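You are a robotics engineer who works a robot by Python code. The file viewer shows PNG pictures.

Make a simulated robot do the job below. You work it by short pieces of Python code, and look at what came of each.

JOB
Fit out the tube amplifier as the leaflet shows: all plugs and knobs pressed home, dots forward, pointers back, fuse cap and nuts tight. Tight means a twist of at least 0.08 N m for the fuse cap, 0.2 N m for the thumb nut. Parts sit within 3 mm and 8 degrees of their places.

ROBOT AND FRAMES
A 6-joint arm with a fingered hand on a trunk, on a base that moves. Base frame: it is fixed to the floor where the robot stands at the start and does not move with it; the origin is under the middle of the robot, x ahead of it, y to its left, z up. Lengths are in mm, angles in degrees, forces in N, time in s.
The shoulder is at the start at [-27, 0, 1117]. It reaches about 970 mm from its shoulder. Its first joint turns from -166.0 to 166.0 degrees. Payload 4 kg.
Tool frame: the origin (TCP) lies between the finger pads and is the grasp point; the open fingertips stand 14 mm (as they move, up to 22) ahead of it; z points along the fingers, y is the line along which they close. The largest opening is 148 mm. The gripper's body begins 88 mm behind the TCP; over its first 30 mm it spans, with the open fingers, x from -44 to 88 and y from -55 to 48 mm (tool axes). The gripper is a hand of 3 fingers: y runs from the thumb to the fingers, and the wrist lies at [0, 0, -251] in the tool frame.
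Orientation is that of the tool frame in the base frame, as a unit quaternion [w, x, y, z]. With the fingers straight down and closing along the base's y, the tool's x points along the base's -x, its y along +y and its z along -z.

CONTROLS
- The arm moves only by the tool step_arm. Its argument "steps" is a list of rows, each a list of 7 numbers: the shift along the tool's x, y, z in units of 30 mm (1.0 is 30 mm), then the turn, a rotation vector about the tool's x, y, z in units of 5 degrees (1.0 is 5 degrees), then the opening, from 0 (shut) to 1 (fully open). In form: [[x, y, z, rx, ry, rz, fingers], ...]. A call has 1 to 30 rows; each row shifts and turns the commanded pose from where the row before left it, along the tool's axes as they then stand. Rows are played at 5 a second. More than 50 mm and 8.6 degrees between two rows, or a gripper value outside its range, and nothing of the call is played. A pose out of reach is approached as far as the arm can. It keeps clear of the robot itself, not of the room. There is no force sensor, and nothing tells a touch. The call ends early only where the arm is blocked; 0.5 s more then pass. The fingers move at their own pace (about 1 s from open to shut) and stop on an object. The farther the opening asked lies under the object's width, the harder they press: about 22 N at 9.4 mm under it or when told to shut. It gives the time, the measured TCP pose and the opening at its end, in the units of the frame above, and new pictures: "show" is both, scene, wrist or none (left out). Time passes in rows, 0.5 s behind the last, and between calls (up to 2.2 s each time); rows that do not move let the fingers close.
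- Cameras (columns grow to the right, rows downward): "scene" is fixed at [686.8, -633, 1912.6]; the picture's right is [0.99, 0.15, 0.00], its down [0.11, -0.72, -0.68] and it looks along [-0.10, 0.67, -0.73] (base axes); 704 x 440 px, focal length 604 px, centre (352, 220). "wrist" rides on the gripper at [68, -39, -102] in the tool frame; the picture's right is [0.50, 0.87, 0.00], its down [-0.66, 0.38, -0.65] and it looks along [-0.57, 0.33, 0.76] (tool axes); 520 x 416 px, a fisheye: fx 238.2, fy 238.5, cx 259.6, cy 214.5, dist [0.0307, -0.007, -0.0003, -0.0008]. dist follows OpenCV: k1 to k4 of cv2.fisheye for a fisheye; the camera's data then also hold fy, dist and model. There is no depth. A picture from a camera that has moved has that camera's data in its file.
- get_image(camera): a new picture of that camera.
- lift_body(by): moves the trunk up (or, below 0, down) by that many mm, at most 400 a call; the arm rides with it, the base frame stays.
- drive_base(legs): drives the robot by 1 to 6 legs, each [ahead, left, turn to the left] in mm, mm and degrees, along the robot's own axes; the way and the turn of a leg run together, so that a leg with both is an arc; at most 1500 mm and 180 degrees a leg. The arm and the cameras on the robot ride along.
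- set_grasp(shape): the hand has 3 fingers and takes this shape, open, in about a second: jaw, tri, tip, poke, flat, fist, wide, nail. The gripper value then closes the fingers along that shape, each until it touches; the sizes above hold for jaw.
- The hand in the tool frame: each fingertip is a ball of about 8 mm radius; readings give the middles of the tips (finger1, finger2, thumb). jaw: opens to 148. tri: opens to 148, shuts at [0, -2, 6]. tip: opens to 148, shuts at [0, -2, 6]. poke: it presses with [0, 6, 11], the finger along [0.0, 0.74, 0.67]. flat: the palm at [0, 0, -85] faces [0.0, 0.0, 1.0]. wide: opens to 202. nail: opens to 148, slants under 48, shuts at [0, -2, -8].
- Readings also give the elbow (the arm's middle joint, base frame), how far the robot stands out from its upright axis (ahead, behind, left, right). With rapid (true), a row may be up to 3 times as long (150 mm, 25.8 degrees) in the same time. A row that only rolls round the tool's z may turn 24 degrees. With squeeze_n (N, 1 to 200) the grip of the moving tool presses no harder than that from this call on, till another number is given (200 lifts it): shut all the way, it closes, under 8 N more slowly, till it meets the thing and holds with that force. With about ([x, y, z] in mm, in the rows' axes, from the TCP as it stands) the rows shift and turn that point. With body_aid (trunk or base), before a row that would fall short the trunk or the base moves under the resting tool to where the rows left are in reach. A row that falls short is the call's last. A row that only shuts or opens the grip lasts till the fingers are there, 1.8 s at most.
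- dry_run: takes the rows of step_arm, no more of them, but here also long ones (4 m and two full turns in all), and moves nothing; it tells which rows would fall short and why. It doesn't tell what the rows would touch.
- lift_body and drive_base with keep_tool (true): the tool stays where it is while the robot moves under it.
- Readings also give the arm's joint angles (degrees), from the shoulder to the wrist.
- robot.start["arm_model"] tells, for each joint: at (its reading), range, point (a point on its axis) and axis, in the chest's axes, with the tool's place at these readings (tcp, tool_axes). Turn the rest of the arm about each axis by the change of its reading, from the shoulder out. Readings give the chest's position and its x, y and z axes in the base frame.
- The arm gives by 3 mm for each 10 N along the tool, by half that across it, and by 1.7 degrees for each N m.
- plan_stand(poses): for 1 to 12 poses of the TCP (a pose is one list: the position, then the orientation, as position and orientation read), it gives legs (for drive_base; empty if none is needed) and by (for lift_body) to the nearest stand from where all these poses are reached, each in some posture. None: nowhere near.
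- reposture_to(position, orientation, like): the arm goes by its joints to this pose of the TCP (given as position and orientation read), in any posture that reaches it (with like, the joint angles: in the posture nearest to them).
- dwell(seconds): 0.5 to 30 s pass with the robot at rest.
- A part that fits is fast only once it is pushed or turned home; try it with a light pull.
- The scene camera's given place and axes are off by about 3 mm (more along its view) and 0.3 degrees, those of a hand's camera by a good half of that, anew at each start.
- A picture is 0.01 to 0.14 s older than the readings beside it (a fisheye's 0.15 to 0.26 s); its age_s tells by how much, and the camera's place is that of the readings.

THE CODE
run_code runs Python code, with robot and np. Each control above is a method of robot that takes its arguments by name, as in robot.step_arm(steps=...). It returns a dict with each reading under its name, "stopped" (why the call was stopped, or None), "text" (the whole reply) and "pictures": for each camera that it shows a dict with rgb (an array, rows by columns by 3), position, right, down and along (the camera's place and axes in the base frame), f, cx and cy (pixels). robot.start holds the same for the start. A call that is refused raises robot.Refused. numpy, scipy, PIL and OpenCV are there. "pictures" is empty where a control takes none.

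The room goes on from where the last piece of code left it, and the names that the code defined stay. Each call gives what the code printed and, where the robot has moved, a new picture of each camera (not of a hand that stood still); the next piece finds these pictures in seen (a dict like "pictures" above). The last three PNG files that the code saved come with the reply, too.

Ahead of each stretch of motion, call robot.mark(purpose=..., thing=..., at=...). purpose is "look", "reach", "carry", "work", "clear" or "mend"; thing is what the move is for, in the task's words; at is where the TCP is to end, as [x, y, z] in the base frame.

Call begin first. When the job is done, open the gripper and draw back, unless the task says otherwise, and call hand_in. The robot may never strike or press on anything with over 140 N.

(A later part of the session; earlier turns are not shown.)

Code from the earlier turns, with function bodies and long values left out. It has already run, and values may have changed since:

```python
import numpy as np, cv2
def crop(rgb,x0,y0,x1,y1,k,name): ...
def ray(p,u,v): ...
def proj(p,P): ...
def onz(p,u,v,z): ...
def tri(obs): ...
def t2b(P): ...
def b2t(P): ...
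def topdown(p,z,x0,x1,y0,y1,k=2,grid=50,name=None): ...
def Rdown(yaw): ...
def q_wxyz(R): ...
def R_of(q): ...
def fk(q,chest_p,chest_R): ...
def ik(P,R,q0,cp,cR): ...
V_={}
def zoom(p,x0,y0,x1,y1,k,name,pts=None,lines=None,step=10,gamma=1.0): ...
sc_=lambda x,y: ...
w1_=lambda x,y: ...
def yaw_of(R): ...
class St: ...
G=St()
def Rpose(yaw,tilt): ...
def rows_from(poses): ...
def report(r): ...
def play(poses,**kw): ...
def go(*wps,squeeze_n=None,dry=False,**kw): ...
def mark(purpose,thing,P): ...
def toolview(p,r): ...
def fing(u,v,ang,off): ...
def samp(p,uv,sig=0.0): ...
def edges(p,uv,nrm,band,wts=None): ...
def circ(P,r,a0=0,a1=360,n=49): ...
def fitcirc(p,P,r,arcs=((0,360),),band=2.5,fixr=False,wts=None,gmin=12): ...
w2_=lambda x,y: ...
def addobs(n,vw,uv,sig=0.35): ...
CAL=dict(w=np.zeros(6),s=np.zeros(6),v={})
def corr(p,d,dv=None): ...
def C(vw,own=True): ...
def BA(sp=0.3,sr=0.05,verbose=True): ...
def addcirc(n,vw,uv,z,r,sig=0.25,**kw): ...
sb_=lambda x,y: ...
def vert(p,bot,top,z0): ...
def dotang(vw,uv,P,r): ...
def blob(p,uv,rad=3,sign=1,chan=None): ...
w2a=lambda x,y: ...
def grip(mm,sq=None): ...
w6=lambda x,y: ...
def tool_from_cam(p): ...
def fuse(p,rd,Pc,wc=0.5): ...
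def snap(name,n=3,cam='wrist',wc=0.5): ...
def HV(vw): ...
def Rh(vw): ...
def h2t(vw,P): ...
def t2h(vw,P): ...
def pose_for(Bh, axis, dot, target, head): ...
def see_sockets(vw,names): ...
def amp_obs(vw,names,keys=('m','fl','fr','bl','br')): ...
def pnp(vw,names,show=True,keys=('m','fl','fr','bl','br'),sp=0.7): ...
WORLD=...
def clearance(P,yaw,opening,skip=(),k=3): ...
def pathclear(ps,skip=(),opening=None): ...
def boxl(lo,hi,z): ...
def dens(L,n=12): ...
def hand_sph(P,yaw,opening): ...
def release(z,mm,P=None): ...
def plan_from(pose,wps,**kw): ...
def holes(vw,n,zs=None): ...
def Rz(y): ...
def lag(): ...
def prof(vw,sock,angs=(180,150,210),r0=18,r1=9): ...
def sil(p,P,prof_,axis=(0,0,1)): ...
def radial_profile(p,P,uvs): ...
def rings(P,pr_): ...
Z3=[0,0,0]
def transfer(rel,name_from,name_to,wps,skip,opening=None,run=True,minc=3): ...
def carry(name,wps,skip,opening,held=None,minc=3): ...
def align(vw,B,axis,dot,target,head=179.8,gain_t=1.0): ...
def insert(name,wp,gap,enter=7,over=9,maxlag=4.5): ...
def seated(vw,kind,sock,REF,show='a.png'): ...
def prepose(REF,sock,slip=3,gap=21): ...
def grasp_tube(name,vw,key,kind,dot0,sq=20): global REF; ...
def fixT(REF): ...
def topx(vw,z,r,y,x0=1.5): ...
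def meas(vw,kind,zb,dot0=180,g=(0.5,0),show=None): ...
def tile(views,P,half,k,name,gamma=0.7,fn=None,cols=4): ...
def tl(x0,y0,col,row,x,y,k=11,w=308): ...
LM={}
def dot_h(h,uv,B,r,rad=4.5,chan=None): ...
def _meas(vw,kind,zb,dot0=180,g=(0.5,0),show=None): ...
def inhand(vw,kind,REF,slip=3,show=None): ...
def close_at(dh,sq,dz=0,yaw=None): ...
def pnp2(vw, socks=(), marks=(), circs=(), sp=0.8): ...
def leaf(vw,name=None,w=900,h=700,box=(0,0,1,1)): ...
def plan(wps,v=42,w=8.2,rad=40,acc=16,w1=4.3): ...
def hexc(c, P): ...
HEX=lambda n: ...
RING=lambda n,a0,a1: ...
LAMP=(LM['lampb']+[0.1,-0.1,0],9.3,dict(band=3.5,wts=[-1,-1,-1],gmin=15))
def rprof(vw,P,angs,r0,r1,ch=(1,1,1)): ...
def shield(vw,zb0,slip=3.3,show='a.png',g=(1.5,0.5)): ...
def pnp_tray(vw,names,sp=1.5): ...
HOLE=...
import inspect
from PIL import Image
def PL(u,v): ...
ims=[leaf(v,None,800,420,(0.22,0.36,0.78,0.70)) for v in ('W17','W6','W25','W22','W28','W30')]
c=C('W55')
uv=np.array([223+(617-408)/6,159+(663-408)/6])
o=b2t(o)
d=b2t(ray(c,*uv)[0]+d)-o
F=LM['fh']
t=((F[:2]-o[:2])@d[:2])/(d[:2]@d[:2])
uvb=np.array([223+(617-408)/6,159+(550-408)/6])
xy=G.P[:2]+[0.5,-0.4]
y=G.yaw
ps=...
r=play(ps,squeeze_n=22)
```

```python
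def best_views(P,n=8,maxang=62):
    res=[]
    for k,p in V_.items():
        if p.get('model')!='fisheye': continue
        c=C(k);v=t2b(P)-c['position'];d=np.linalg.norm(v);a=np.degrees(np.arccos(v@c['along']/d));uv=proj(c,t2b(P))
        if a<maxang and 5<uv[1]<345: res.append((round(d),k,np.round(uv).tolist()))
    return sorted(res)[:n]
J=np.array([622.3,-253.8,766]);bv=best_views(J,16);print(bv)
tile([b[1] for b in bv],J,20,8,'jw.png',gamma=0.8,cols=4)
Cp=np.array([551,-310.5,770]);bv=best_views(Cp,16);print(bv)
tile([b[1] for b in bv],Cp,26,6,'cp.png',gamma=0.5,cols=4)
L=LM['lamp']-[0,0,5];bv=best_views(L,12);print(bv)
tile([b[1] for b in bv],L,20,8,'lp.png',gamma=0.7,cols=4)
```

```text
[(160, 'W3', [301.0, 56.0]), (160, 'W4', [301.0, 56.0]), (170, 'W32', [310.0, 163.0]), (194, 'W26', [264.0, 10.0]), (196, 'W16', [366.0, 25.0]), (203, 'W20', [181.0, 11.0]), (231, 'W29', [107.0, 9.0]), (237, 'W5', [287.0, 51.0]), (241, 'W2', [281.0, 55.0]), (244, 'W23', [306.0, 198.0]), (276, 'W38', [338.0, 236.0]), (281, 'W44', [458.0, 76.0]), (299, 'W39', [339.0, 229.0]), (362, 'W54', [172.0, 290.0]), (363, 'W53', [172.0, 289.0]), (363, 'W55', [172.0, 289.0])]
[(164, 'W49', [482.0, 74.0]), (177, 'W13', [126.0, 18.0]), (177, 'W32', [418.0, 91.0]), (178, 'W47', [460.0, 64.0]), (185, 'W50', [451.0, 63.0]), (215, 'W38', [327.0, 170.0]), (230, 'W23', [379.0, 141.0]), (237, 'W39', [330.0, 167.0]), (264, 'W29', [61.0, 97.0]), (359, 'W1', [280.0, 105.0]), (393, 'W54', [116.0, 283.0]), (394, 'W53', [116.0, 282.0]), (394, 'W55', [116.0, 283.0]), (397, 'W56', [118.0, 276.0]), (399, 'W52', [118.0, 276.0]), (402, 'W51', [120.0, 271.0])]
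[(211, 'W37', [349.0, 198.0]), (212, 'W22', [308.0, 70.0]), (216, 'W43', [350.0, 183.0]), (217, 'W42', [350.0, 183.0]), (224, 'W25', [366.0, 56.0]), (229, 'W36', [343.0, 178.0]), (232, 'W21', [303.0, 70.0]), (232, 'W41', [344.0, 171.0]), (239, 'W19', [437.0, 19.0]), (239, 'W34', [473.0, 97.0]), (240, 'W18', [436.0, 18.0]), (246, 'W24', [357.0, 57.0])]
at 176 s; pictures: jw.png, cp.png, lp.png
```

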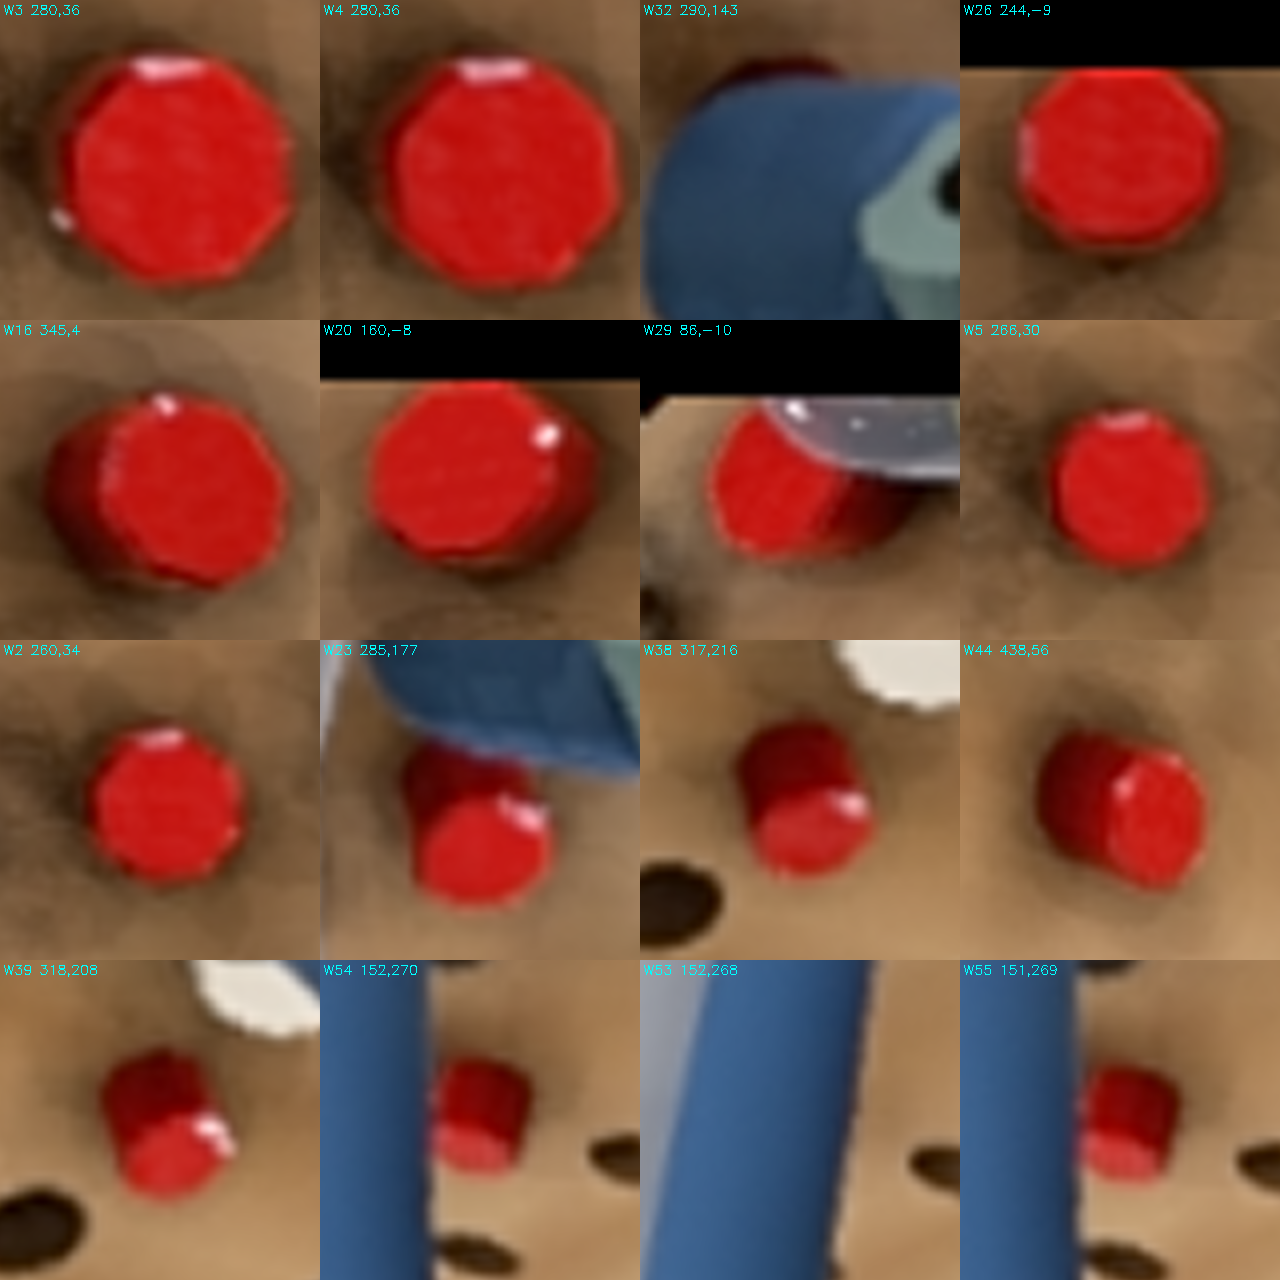

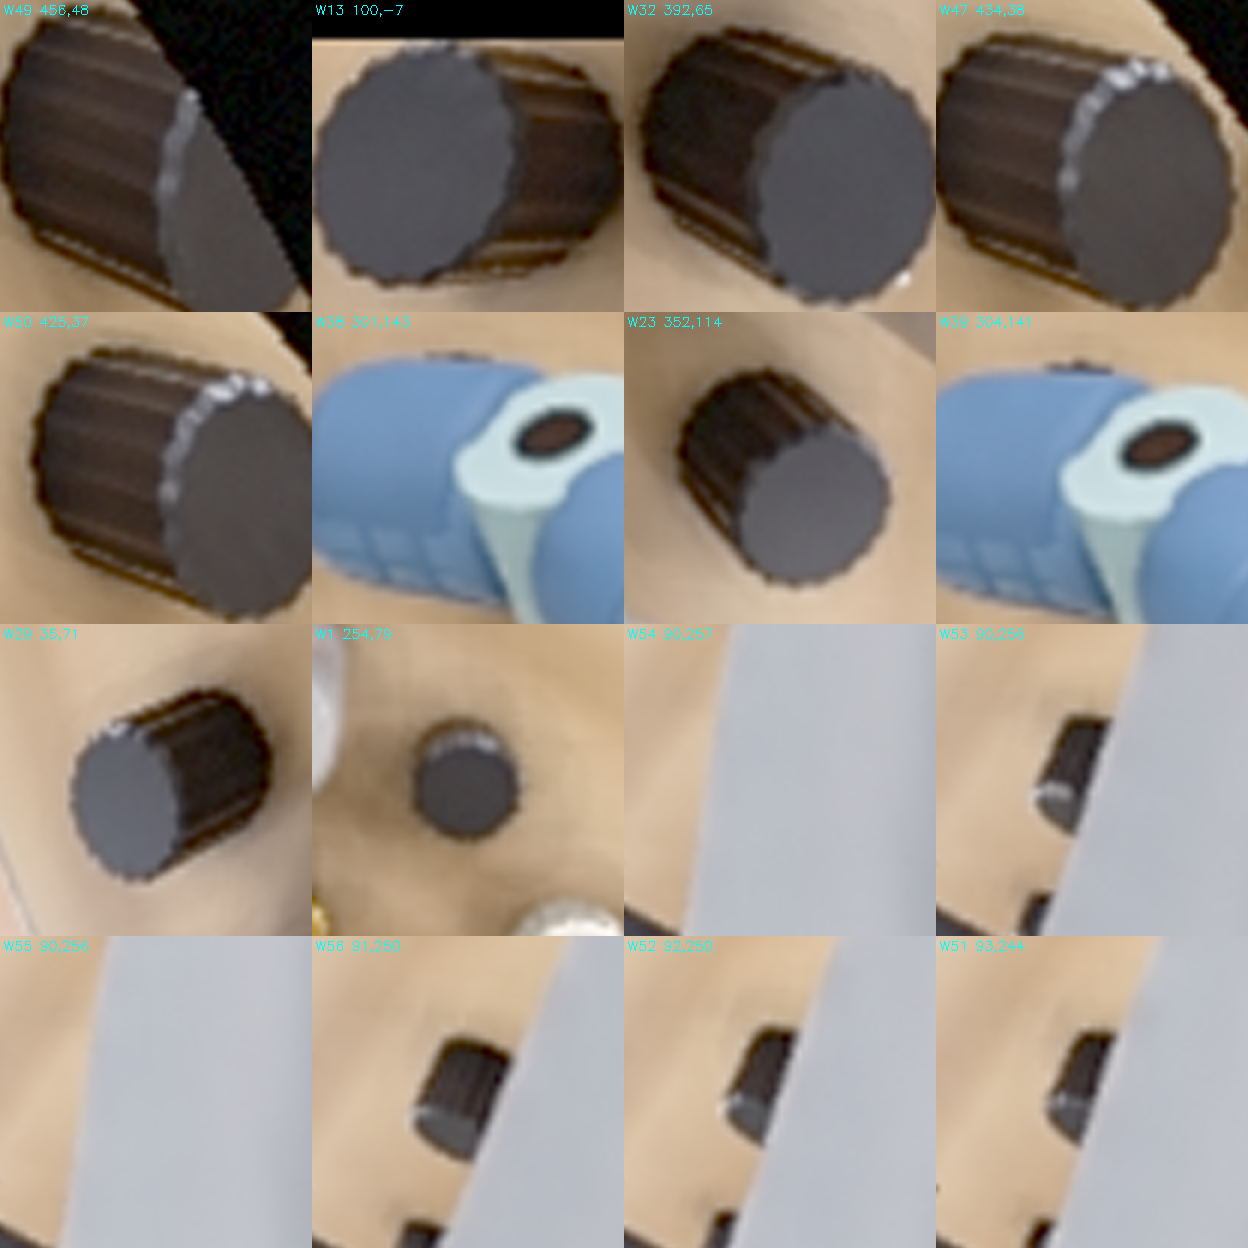

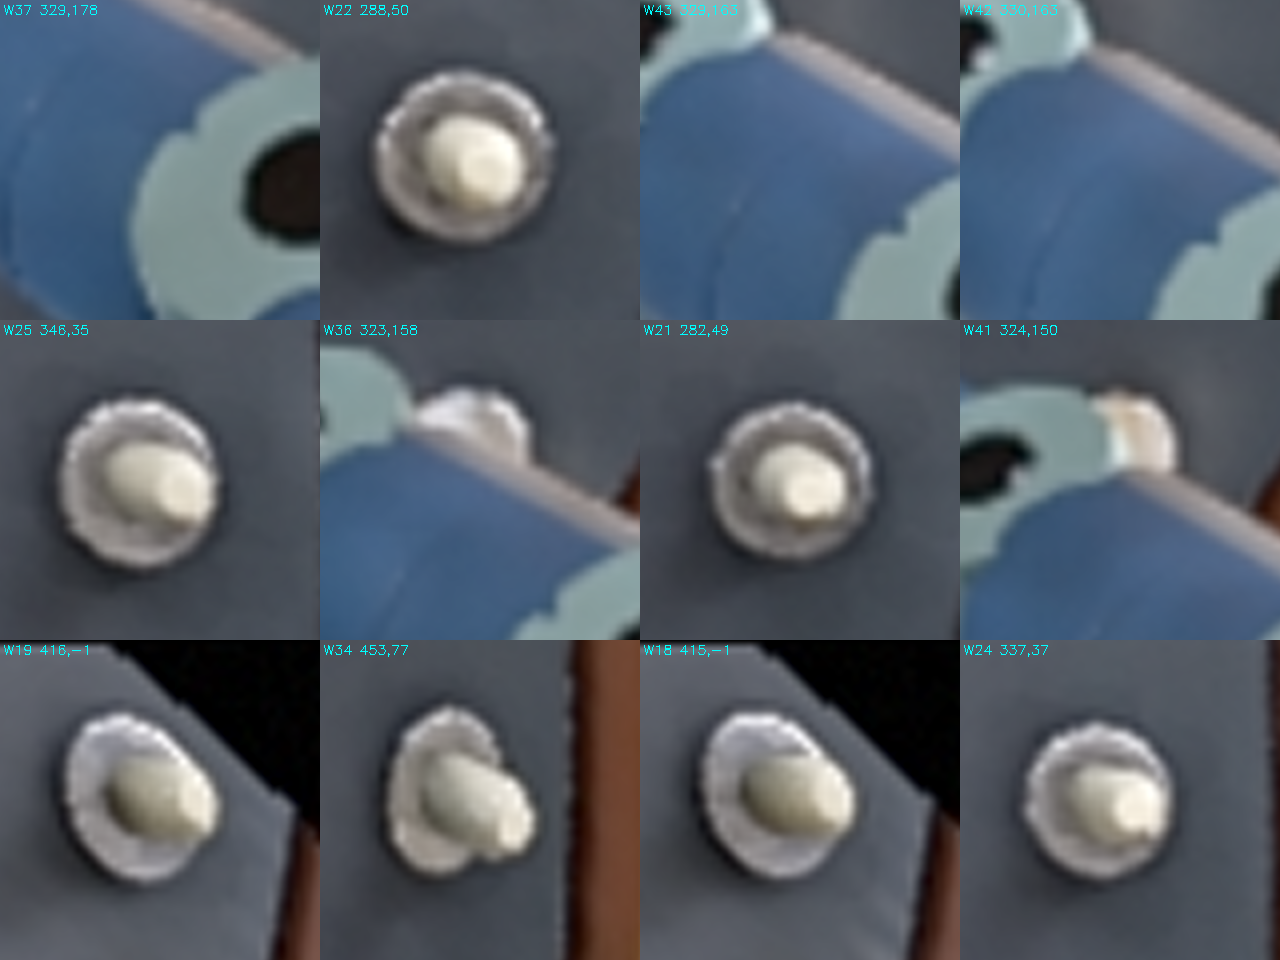

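```python
def circ3(views,P,r,**kw):
    P=np.array(P,float)
    for it in range(3):
        obs=[];rs=[]
        for v in views:
            c=C(v);Q,rr,res,n=fitcirc(c,P,r,**kw);obs.append((c,*proj(c,t2b(Q))));rs.append(rr)
        X,e=tri(obs);P=b2t(X);r=np.median(rs)
    print('centre',P,'r',np.round(rs,1),'res',e);return P,r
Jt,rj=circ3(['W3','W16','W5','W23','W38','W44','W39'],[622.3,-253.8,772],8.6,band=2.5,wts=[-1,0,0],gmin=8)
tile(['W3','W16','W20','W23','W38','W44','W39','W55'],J,20,8,'jw.png',gamma=0.8,cols=4,fn=[circ(Jt,rj),circ([*Jt[:2],757.4],rj)])
Ct=np.array([551,-310.5,781.]);
tile(['W13','W32','W47','W50','W23','W29','W1','W56'],Cp,28,6,'cp.png',gamma=0.5,cols=4,fn=[circ(Ct,12.5),circ([*Ct[:2],757.4],12.5)])
for yw in range(-180,181,10): print(yw,clearance([560.6,258.2,813],yw,30,k=2),clearance([622.3,-253.8,773],yw,34,skip=('jewel','tray'),k=1))
```

```text
centre [ 622.3 -253.3  772.3] r [8.3 8.6 8.4 8.4 7.6 8.6 7.7] res [0.4, 0.8, 0.7, 1.9, 1.0, 0.4, 0.7]
-180 [(-6.4, 'postL'), (6.6, 'blueA')] [(-8.2, 'cream')]
-170 [(-13.8, 'postL'), (-1.0, 'blueA')] [(-8.2, 'cream')]
-160 [(-7.6, 'blueA'), (-6.9, 'postL')] [(-8.0, 'cream')]
-150 [(-9.4, 'blueA'), (2.9, 'postL')] [(-5.1, 'cream')]
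-140 [(-7.7, 'blueA'), (6.8, 'postL')] [(-0.3, 'cream')]
-130 [(-1.3, 'blueA'), (6.8, 'postL')] [(5.1, 'cream')]
-120 [(-1.1, 'postL'), (6.4, 'blueA')] [(10.4, 'cream')]
-110 [(-5.6, 'postL'), (7.0, 'deck')] [(13.4, 'cream')]
-100 [(-1.5, 'postL'), (5.9, 'shA')] [(8.4, 'cream')]
-90 [(5.0, 'shA'), (6.7, 'postL')] [(3.0, 'cream')]
-80 [(6.8, 'postL'), (7.0, 'deck')] [(-2.3, 'cream')]
-70 [(6.8, 'postL'), (7.0, 'deck')] [(-6.3, 'cream')]
-60 [(6.6, 'blueA'), (6.8, 'postL')] [(-8.2, 'cream')]
-50 [(-1.0, 'blueA'), (6.8, 'postL')] [(-8.2, 'cream')]
-40 [(-7.6, 'blueA'), (6.8, 'postL')] [(-8.0, 'cream')]
-30 [(-9.4, 'blueA'), (6.8, 'postL')] [(-5.1, 'cream')]
-20 [(-7.7, 'blueA'), (6.8, 'postL')] [(-0.3, 'cream')]
-10 [(-1.3, 'blueA'), (6.8, 'postL')] [(5.1, 'cream')]
0 [(-1.1, 'postL'), (6.4, 'blueA')] [(10.4, 'cream')]
10 [(-5.6, 'postL'), (7.0, 'deck')] [(13.4, 'cream')]
20 [(-1.5, 'postL'), (5.9, 'shA')] [(8.4, 'cream')]
30 [(5.0, 'shA'), (6.7, 'postL')] [(3.0, 'cream')]
40 [(6.8, 'postL'), (7.0, 'deck')] [(-2.3, 'cream')]
50 [(6.8, 'postL'), (7.0, 'deck')] [(-6.3, 'cream')]
60 [(6.6, 'blueA'), (6.8, 'postL')] [(-8.2, 'cream')]
70 [(-1.0, 'blueA'), (6.8, 'postL')] [(-8.2, 'cream')]
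80 [(-7.6, 'blueA'), (6.8, 'postL')] [(-8.0, 'cream')]
90 [(-9.4, 'blueA'), (6.8, 'postL')] [(-5.1, 'cream')]
100 [(-7.7, 'blueA'), (6.8, 'postL')] [(-0.3, 'cream')]
110 [(-1.3, 'blueA'), (3.9, 'blueB')] [(5.1, 'cream')]
120 [(-1.1, 'postL'), (-0.7, 'blueB')] [(10.4, 'cream')]
130 [(-5.6, 'postL'), (-0.6, 'blueA')] [(13.4, 'cream')]
140 [(-9.4, 'blueA'), (-1.5, 'postL')] [(8.4, 'cream')]
150 [(-13.2, 'blueA'), (5.0, 'shA')] [(3.0, 'cream')]
160 [(-9.6, 'blueA'), (6.8, 'postL')] [(-2.3, 'cream')]
170 [(-0.9, 'blueA'), (3.5, 'postL')] [(-6.3, 'cream')]
180 [(-6.4, 'postL'), (6.6, 'blueA')] [(-8.2, 'cream')]
at 176 s; pictures: jw.png, cp.png
```

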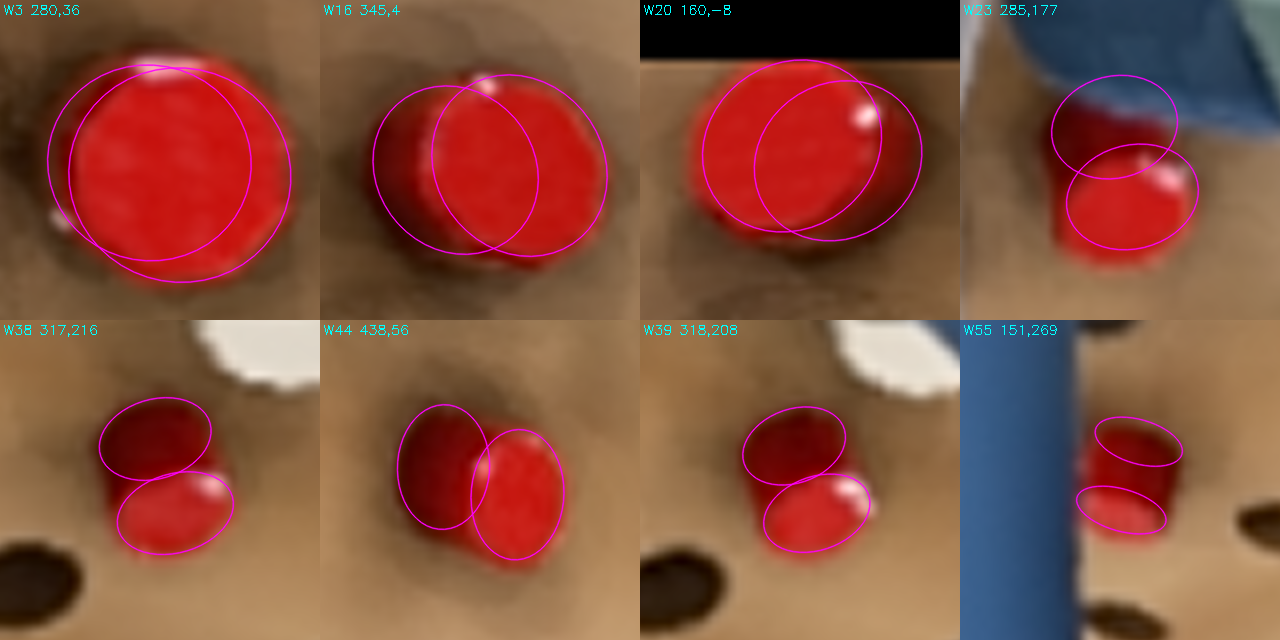

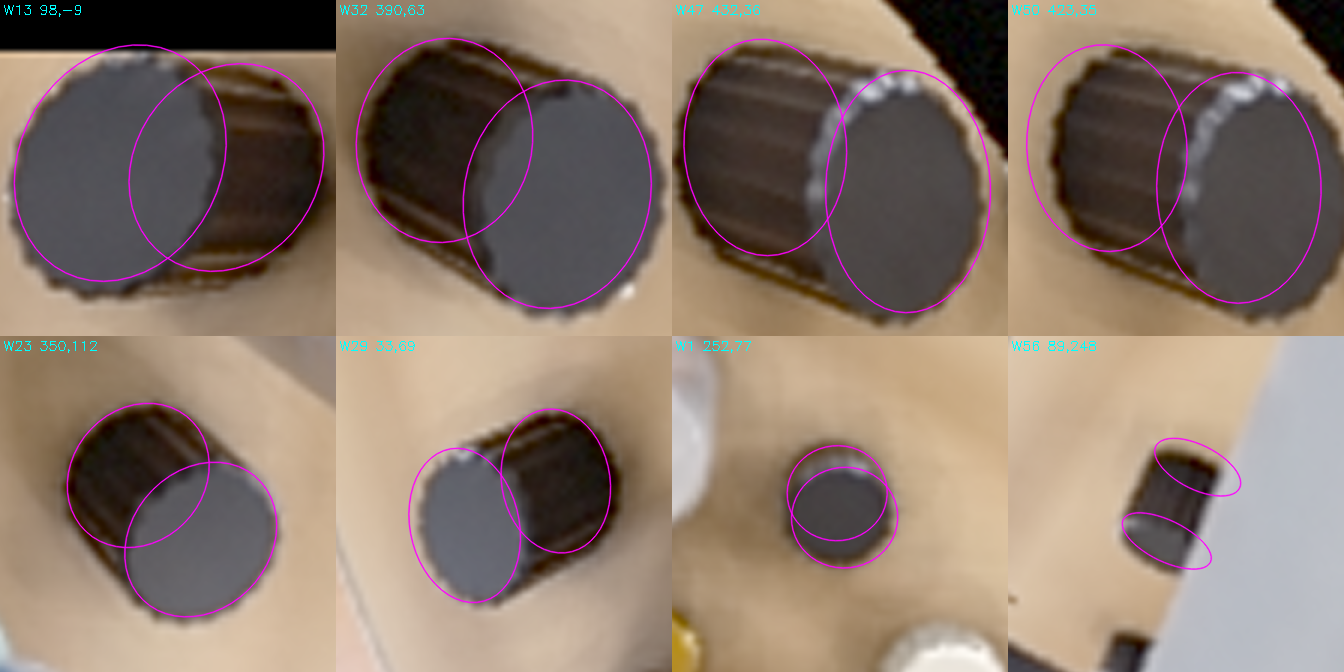

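```python
WORLD['jewel']=('jewel',np.array([622.3,-253.5,758.]));WORLD['fuseT']=('fuse',np.array([560.5,-15,818.]))
tgt=np.array([622.3-0.8,-253.5+1.8,777])
wps=[dict(P=[558,-14,868],rad=12),dict(P=[548,-70,872],open=36),dict(P=[*tgt[:2],850],yaw=10,rad=35),dict(P=[*tgt[:2],805],v=22),dict(P=tgt,v=12)]
ps=plan(wps);print(len(ps),pathclear(ps,skip=('fuseT','jewel','tray')))
for p in ps: print(np.round(p[0]),round(p[1]),round(p[3]*148))
```

```text
15 (10.2, 'postR', [560.0, -13.0, 846.0])
[560. -13. 854.] -45 0
[555. -28. 869.] -45 9
[552. -56. 871.] -44 26
[555. -83. 870.] -40 34
[ 564. -109.  867.] -33 36
[ 574. -134.  864.] -26 36
[ 584. -159.  861.] -18 36
[ 594. -185.  858.] -10 36
[ 605. -210.  855.] -3 36
[ 614. -234.  851.] 5 36
[ 621. -251.  834.] 10 36
[ 622. -252.  814.] 10 36
[ 622. -252.  798.] 10 36
[ 622. -252.  787.] 10 36
[ 622. -252.  777.] 10 36
at 176 s; pictures: none, as the robot has not moved
```

```python
mark('reach','red jewel',tgt);play(ps)
w=snap('W57');hv=HV('W57')
c=C('W57')
print({k:np.round(proj(c,t2b(v))).tolist() for k,v in HOLE.items()})
zoom(c,200,130,320,250,7,'a.png',gamma=0.8,lines=[circ([622.3,-253.5,773],8.8),circ([622.3,-253.5,757.4],8.8)])
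```

```text
t 179.1 cmd [ 621.5 -251.7  777. ] 10.0 | meas [ 621.5 -252.8  778. ] 10.22 tilt [0.2, -0.12] | err [-0.  -1.1  1. ] w 35.1 J [15.2, 40.2, 0.0, 111.5, 6.5, 20.5, -91.6] 
W57 meas-cmd [-0.  -1.8  0.7]
{'f0': [334.0, 237.0], 'f1': [245.0, 225.0], 'f2': [151.0, 212.0], 'f3': [76.0, 201.0], 'f4': [23.0, 192.0], 'b0': [306.0, 285.0], 'b1': [235.0, 279.0], 'b2': [162.0, 268.0], 'b3': [98.0, 256.0], 'b4': [48.0, 244.0]}
at 179 s; pictures: scene, wrist, a.png
```

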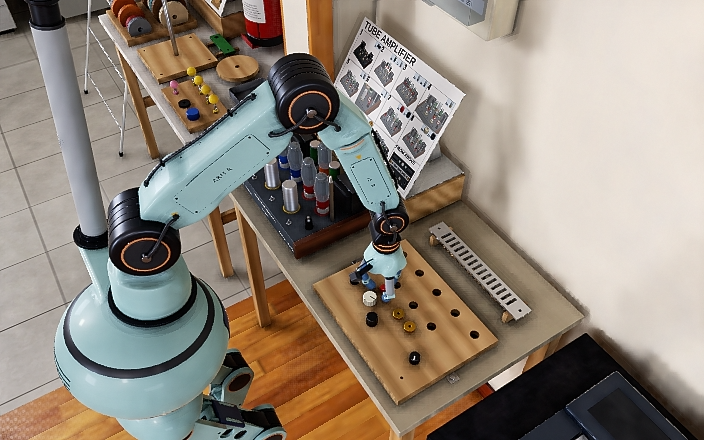

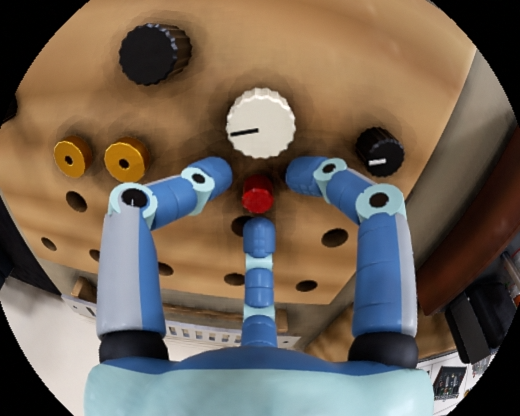

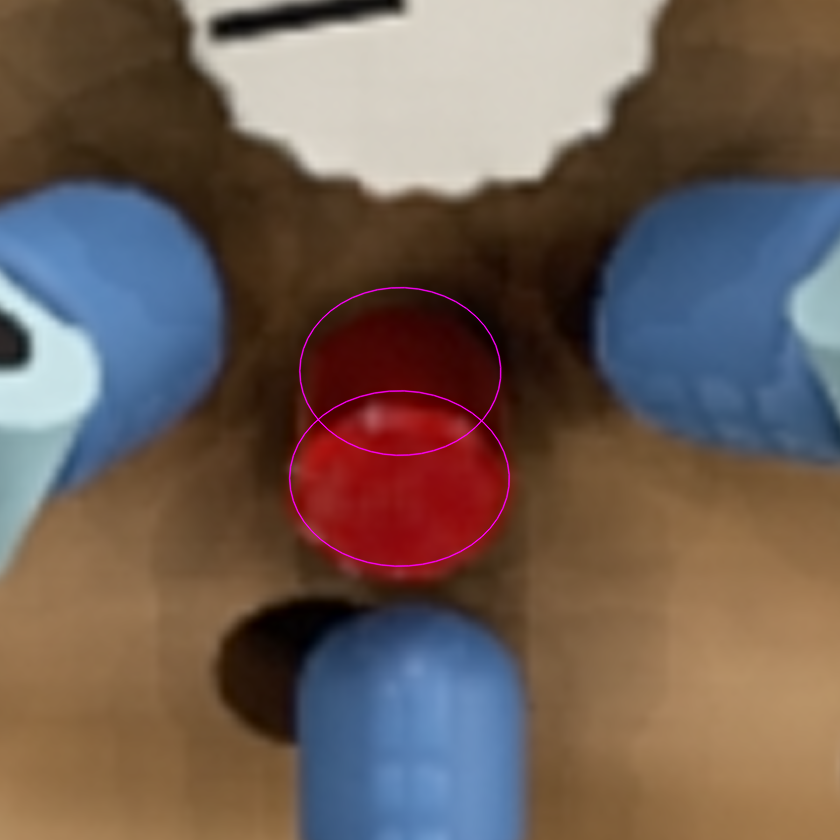

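```python
pnp_tray('W57',['f0','f3','b0','b4','f4'])
c=C('W57')
Jt,rj=circ3(['W3','W16','W44','W57','W38'],[622.3,-253.8,773],8.8,band=2.5,wts=[-1,0.5,0],gmin=6)
M_,o=Rh('W57');print('jewel top in hand',M_.inv().apply(Jt-o))
print(best_views(np.array([579.3,-260.1,774]),8));print(best_views(np.array([582,-193,776]),8));print(best_views(np.array([572,-441,776]),8))
zoom(c,30,10,420,230,4,'a.png',gamma=0.7,lines=[circ(Jt,8.8),circ([*Jt[:2],757.4],8.8),circ([579.3,-260.1,774.7],15.8),circ([582,-193,776],12),circ([551,-310.5,781],12.5),circ([609.9,-332.1,772],13.3),circ([610.6,-373.5,772],13.3)]+[circ(HOLE[k],10.5) for k in HOLE])
```

```text
pnp W57 res px [0.24, 0.18, 0.17, 0.36, 40.95] hand [ 620.9 -253.   776.9] -cmd [-0.6 -1.3 -0.1]
centre [ 622.6 -253.6  772.5] r [8.4 8.7 8.6 8.8 8.3] res [0.4, 0.5, 0.2, 0.4, 0.5]
jewel top in hand [ 1.6 -0.9 -4.4]
[(112, 'W57', [260.0, 126.0]), (164, 'W4', [371.0, 46.0]), (165, 'W3', [371.0, 47.0]), (174, 'W32', [372.0, 160.0]), (237, 'W5', [335.0, 42.0]), (239, 'W2', [327.0, 44.0]), (242, 'W23', [349.0, 192.0]), (247, 'W38', [356.0, 212.0])]
[(133, 'W57', [385.0, 161.0]), (177, 'W3', [365.0, 144.0]), (177, 'W4', [364.0, 144.0]), (209, 'W32', [353.0, 231.0]), (245, 'W5', [335.0, 111.0]), (249, 'W2', [330.0, 112.0]), (285, 'W23', [343.0, 239.0]), (289, 'W38', [400.0, 232.0])]
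[(146, 'W48', [333.0, 230.0]), (150, 'W49', [331.0, 227.0]), (163, 'W47', [324.0, 205.0]), (171, 'W50', [322.0, 197.0]), (195, 'W44', [260.0, 51.0]), (200, 'W35', [54.0, 107.0]), (205, 'W13', [145.0, 193.0]), (207, 'W38', [175.0, 145.0])]
at 179 s; pictures: a.png
```

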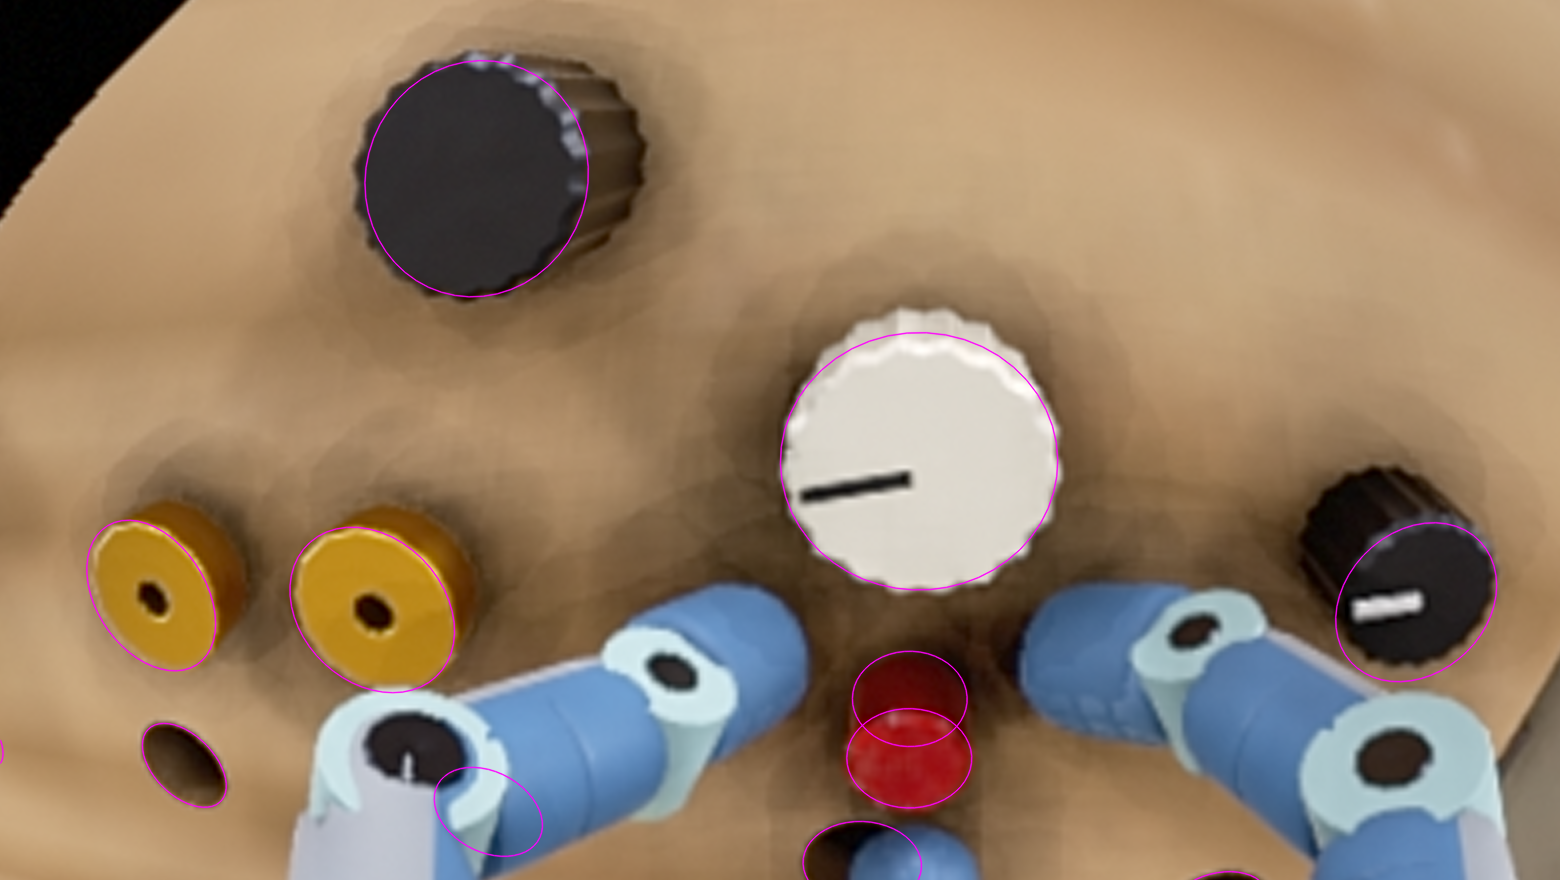

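```python
mark('reach','red jewel',G.P+[1.7,-0.6,-4.2])
close_at((1.6,-0.9),15,dz=-4.2)
w=snap('W58',wc=0);hv=HV('W58')
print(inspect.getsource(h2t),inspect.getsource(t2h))
zoom(hv,215,150,305,240,10,'a.png',gamma=0.7,lines=[circ([0,0,2],8.8),circ([0,0,-13],8.8)])
```

```text
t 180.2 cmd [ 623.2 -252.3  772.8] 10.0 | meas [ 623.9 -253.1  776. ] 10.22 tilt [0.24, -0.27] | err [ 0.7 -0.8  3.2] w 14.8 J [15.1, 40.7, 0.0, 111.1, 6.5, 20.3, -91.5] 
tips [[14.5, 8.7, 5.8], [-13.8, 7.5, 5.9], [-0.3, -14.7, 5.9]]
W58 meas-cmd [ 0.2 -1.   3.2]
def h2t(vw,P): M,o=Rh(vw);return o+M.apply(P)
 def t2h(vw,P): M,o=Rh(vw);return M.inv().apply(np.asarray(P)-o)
at 180 s; pictures: scene, wrist, a.png
```

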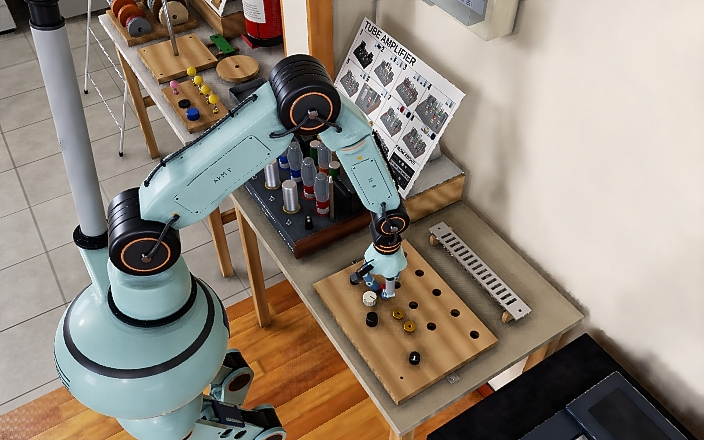

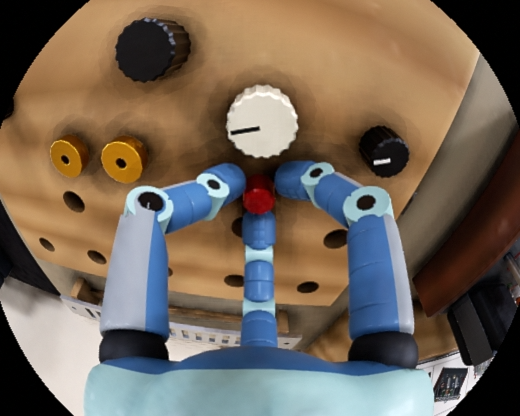

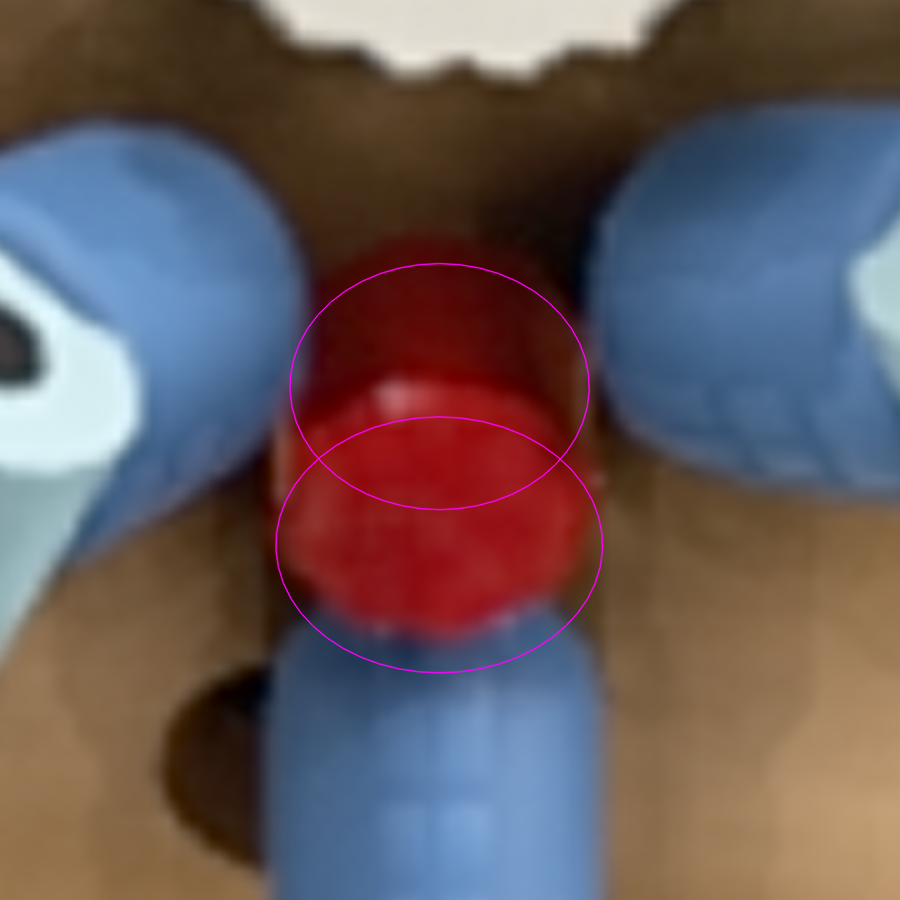

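```python
pnp_tray('W58',['f0','f3','b0','b4'])
hv=HV('W58')
for z in (-3,-2,-1,0,1):
    Q,rr,res,n=fitcirc(hv,[-0.5,0,z-1],8.6,band=2.5,wts=[-1,0.5,0],gmin=6);print(z-1,Q,round(rr,2),res,n)
print('jewel top if unmoved',t2h('W58',Jt))
zoom(hv,215,150,305,240,10,'a.png',gamma=0.7,lines=[circ([-0.3,0,-2],8.7),circ([-0.3,0,-17],8.7)])
```

```text
pnp W58 res px [0.13, 0.01, 0.03, 0.14] hand [ 623.  -253.2  773.7] -cmd [-0.2 -0.9  0.9]
-4 [ 2.1 -0.4 -4. ] 8.92 0.1432552778075908 60
-3 [ 1.4 -0.4 -3. ] 8.86 0.17393471562671353 60
-2 [ 0.6 -0.4 -2. ] 8.79 0.1802565755806319 60
-1 [-0.1 -0.4 -1. ] 8.71 0.17460759500701284 60
0 [-0.9 -0.4  0. ] 8.63 0.15727612099303176 60
jewel top if unmoved [-0.5 -0.3 -1.2]
at 180 s; pictures: a.png
```

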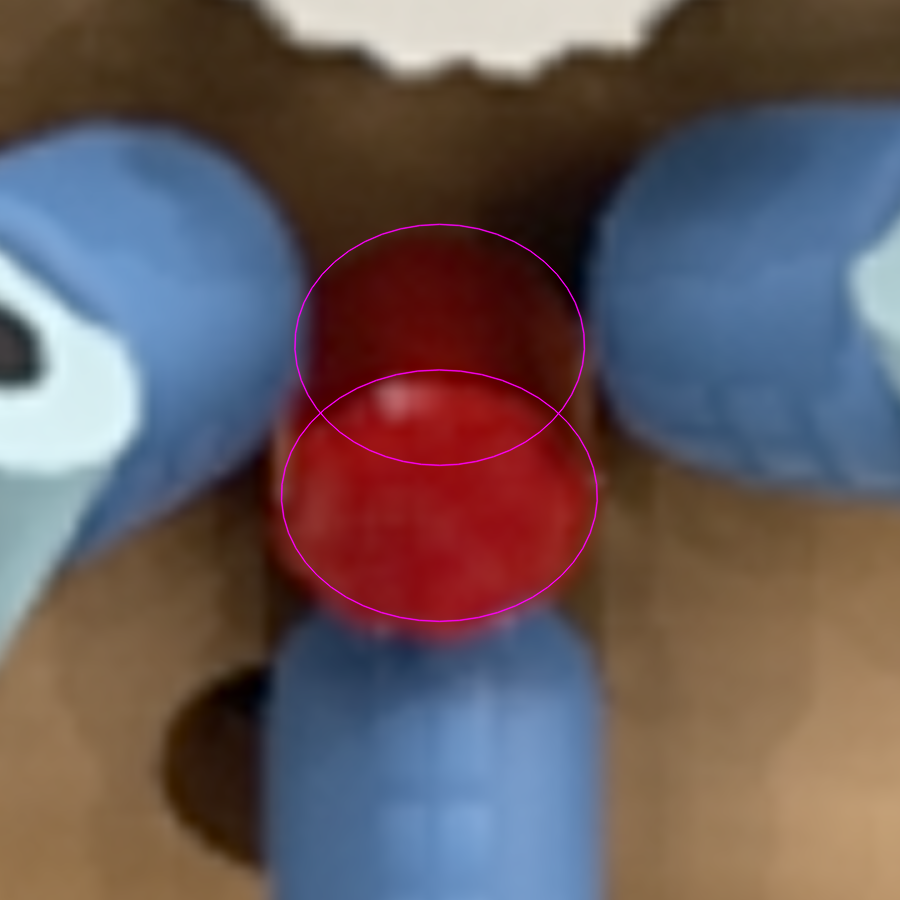

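```python
WORLD.pop('jewel',None)
WORLD['lamp']=('fuse',np.array([560.6,258.2,792.]))
T=np.array([560.6+0.6,258.2+1.5,830.5])
wps=[dict(z=815,rad=25),dict(P=[535,-90,908],yaw=25,rad=70),dict(P=[532,190,908],yaw=45,rad=50),dict(P=[552,259,895],rad=25),dict(P=[*T[:2],858],v=20,rad=15),dict(P=T,v=14)]
ps=plan(wps);print(len(ps),pathclear(ps,('tray','lamp'),18))
for p in ps: print(np.round(p[0]),round(p[1]),clearance(p[0],p[1],18,('tray','lamp'),2))
```

```text
22 (7.2, 'postL', [561.0, 260.0, 834.0])
[ 623. -252.  786.] 10 [(16.3, 'cream'), (26.7, 'bkA')]
[ 620. -247.  813.] 10 [(30.7, 'cream'), (40.6, 'bkA')]
[ 605. -219.  834.] 13 [(44.6, 'bkA'), (48.9, 'cream')]
[ 588. -187.  852.] 16 [(62.4, 'bkA'), (75.1, 'cream')]
[ 571. -156.  870.] 19 [(80.9, 'bkA'), (88.7, 'postR')]
[ 557. -128.  885.] 21 [(71.2, 'postR'), (103.1, 'fuseT')]
[ 547. -102.  896.] 24 [(49.1, 'postR'), (85.8, 'redB')]
[540. -76. 902.] 26 [(33.4, 'postR'), (67.1, 'redB')]
[536. -50. 906.] 28 [(28.7, 'postR'), (51.3, 'redB')]
[534. -23. 908.] 30 [(39.3, 'postR'), (39.4, 'redB')]
[534.   5. 908.] 32 [(36.5, 'redB'), (36.7, 'shB')]
[534.  35. 908.] 34 [(18.1, 'shB'), (25.6, 'yelA')]
[533.  67. 908.] 36 [(17.0, 'shB'), (19.9, 'yelA')]
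[533. 102. 908.] 39 [(18.2, 'shB'), (25.9, 'yelA')]
[533. 140. 908.] 41 [(18.0, 'shA'), (25.3, 'yelB')]
[534. 180. 907.] 44 [(16.0, 'shA'), (21.9, 'yelB')]
[540. 219. 902.] 45 [(15.5, 'shA'), (25.3, 'yelB')]
[551. 252. 892.] 45 [(25.4, 'postL'), (30.9, 'shA')]
[558. 259. 873.] 45 [(20.2, 'postL'), (26.4, 'blueA')]
[561. 260. 855.] 45 [(9.9, 'postL'), (20.2, 'blueA')]
[561. 260. 841.] 45 [(8.6, 'postL'), (15.9, 'shA')]
[561. 260. 830.] 45 [(7.3, 'postL'), (14.2, 'blueA')]
at 180 s; pictures: none, as the robot has not moved
```

```python
carry('red jewel',wps,('tray','lamp'),18,held=(9,17))
w=snap('W59');c=C('W59');hv=HV('W59')
for z in (-2,-1,0):
    Q,rr,res,n=fitcirc(hv,[-0.3,-0.4,z],8.7,band=2.5,wts=[-1,0.5,0],gmin=6);print(z,Q,round(rr,2),res,n)
zoom(c,215,120,305,230,9,'a.png',gamma=0.7,lines=[circ(LM['lampb'],9.3),circ(LM['lamp'],3)])
```

```text
22 rows, clearance (7.2, 'postL', [561.0, 260.0, 834.0])
held clearance (np.float64(9.7), 'shA')
t 185.0 cmd [561.2 259.7 830.5] 45.0 | meas [560.4 260.1 831.6] 45.11 tilt [-0.03, -0.11] | err [-0.8  0.4  1.1] w 14.8 J [-45.6, 43.2, 0.0, 94.1, -9.7, 37.5, -52.4] 
W59 meas-cmd [-1.3 -0.2  1.2]
-2 [ 2.   1.1 -2. ] 8.82 0.24970334576215414 60
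-1 [ 1.3  1.2 -1. ] 8.74 0.289366874821046 60
0 [0.5 1.1 0. ] 8.67 0.27313076666041225 60
at 185 s; pictures: scene, wrist, a.png
```

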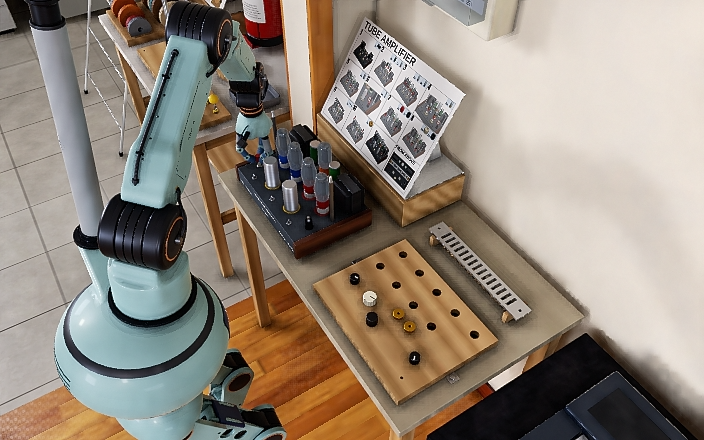

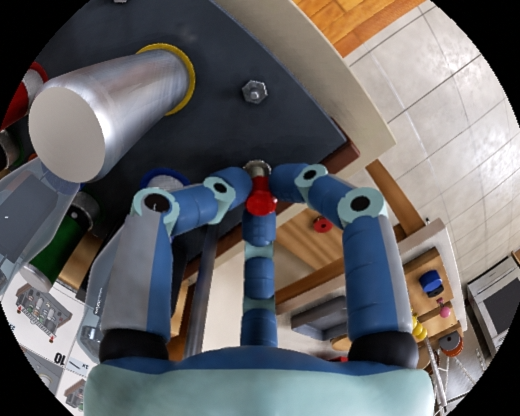

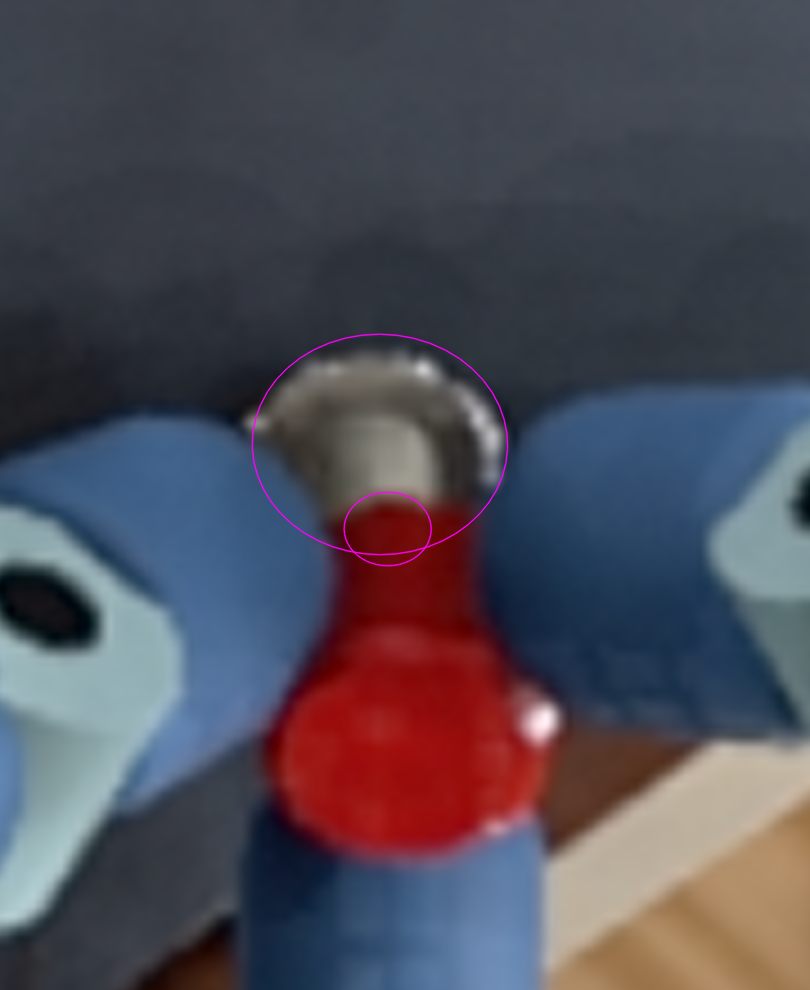

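```python
print(G.r['fingertips'],G.r['width'])
a=zoom(HV('W58'),205,140,315,250,6,None,gamma=0.7);b=zoom(HV('W59'),205,140,315,250,6,None,gamma=0.7)
Image.fromarray(np.hstack([a,b])).save('a.png')
print([ (i,l[2]['fingertips'],l[2]['width']) for i,l in enumerate(G.log[-14:])])
```

```text
[[13.4, 6.4, 5.5], [-12.4, 6.8, 4.9], [-0.2, -13.6, 5.5]] 14.8
[(0, [[20.9, 11.2, 5.1], [-18.3, 10.9, 3.3], [-0.4, -23.5, 4.6]], 34.4), (1, [[23.8, 12.9, 4.9], [-22.6, 11.9, 5.0], [0.0, -28.6, 4.9]], 42.4), (2, [[15.7, 9.8, 5.8], [-16.5, 9.8, 6.9], [0.2, -19.0, 6.7]], 22.1), (3, [[14.4, 7.9, 5.3], [-14.9, 7.7, 6.4], [0.1, -16.9, 5.8]], 17.5), (4, [[8.4, 4.9, 6.2], [-7.9, 5.1, 6.7], [0.0, -7.5, 5.8]], 2.1), (5, [[7.8, 5.6, 5.9], [-7.9, 5.1, 6.7], [0.0, -7.5, 5.8]], 1.6), (6, [[7.6, 3.7, 5.9], [-7.7, 5.3, 5.9], [0.0, -7.5, 5.8]], 1.3), (7, [[7.6, 3.7, 5.9], [-7.7, 5.3, 5.9], [0.0, -7.5, 5.8]], 1.3), (8, [[7.6, 3.7, 5.9], [-7.7, 5.3, 5.9], [0.0, -7.5, 5.8]], 1.4), (9, [[16.7, 10.6, 6.2], [-16.0, 9.2, 5.5], [0.3, -19.3, 5.8]], 22.3), (10, [[4.7, 6.0, 6.4], [-5.3, 5.1, 6.0], [-0.4, -4.9, 6.1]], 0.0), (11, [[21.9, 12.9, 6.0], [-22.0, 13.7, 6.6], [-0.2, -26.2, 6.2]], 35.1), (12, [[14.5, 8.7, 5.8], [-13.8, 7.5, 5.9], [-0.3, -14.7, 5.9]], 14.8), (13, [[13.4, 6.4, 5.5], [-12.4, 6.8, 4.9], [-0.2, -13.6, 5.5]], 14.8)]
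at 185 s; pictures: a.png
```

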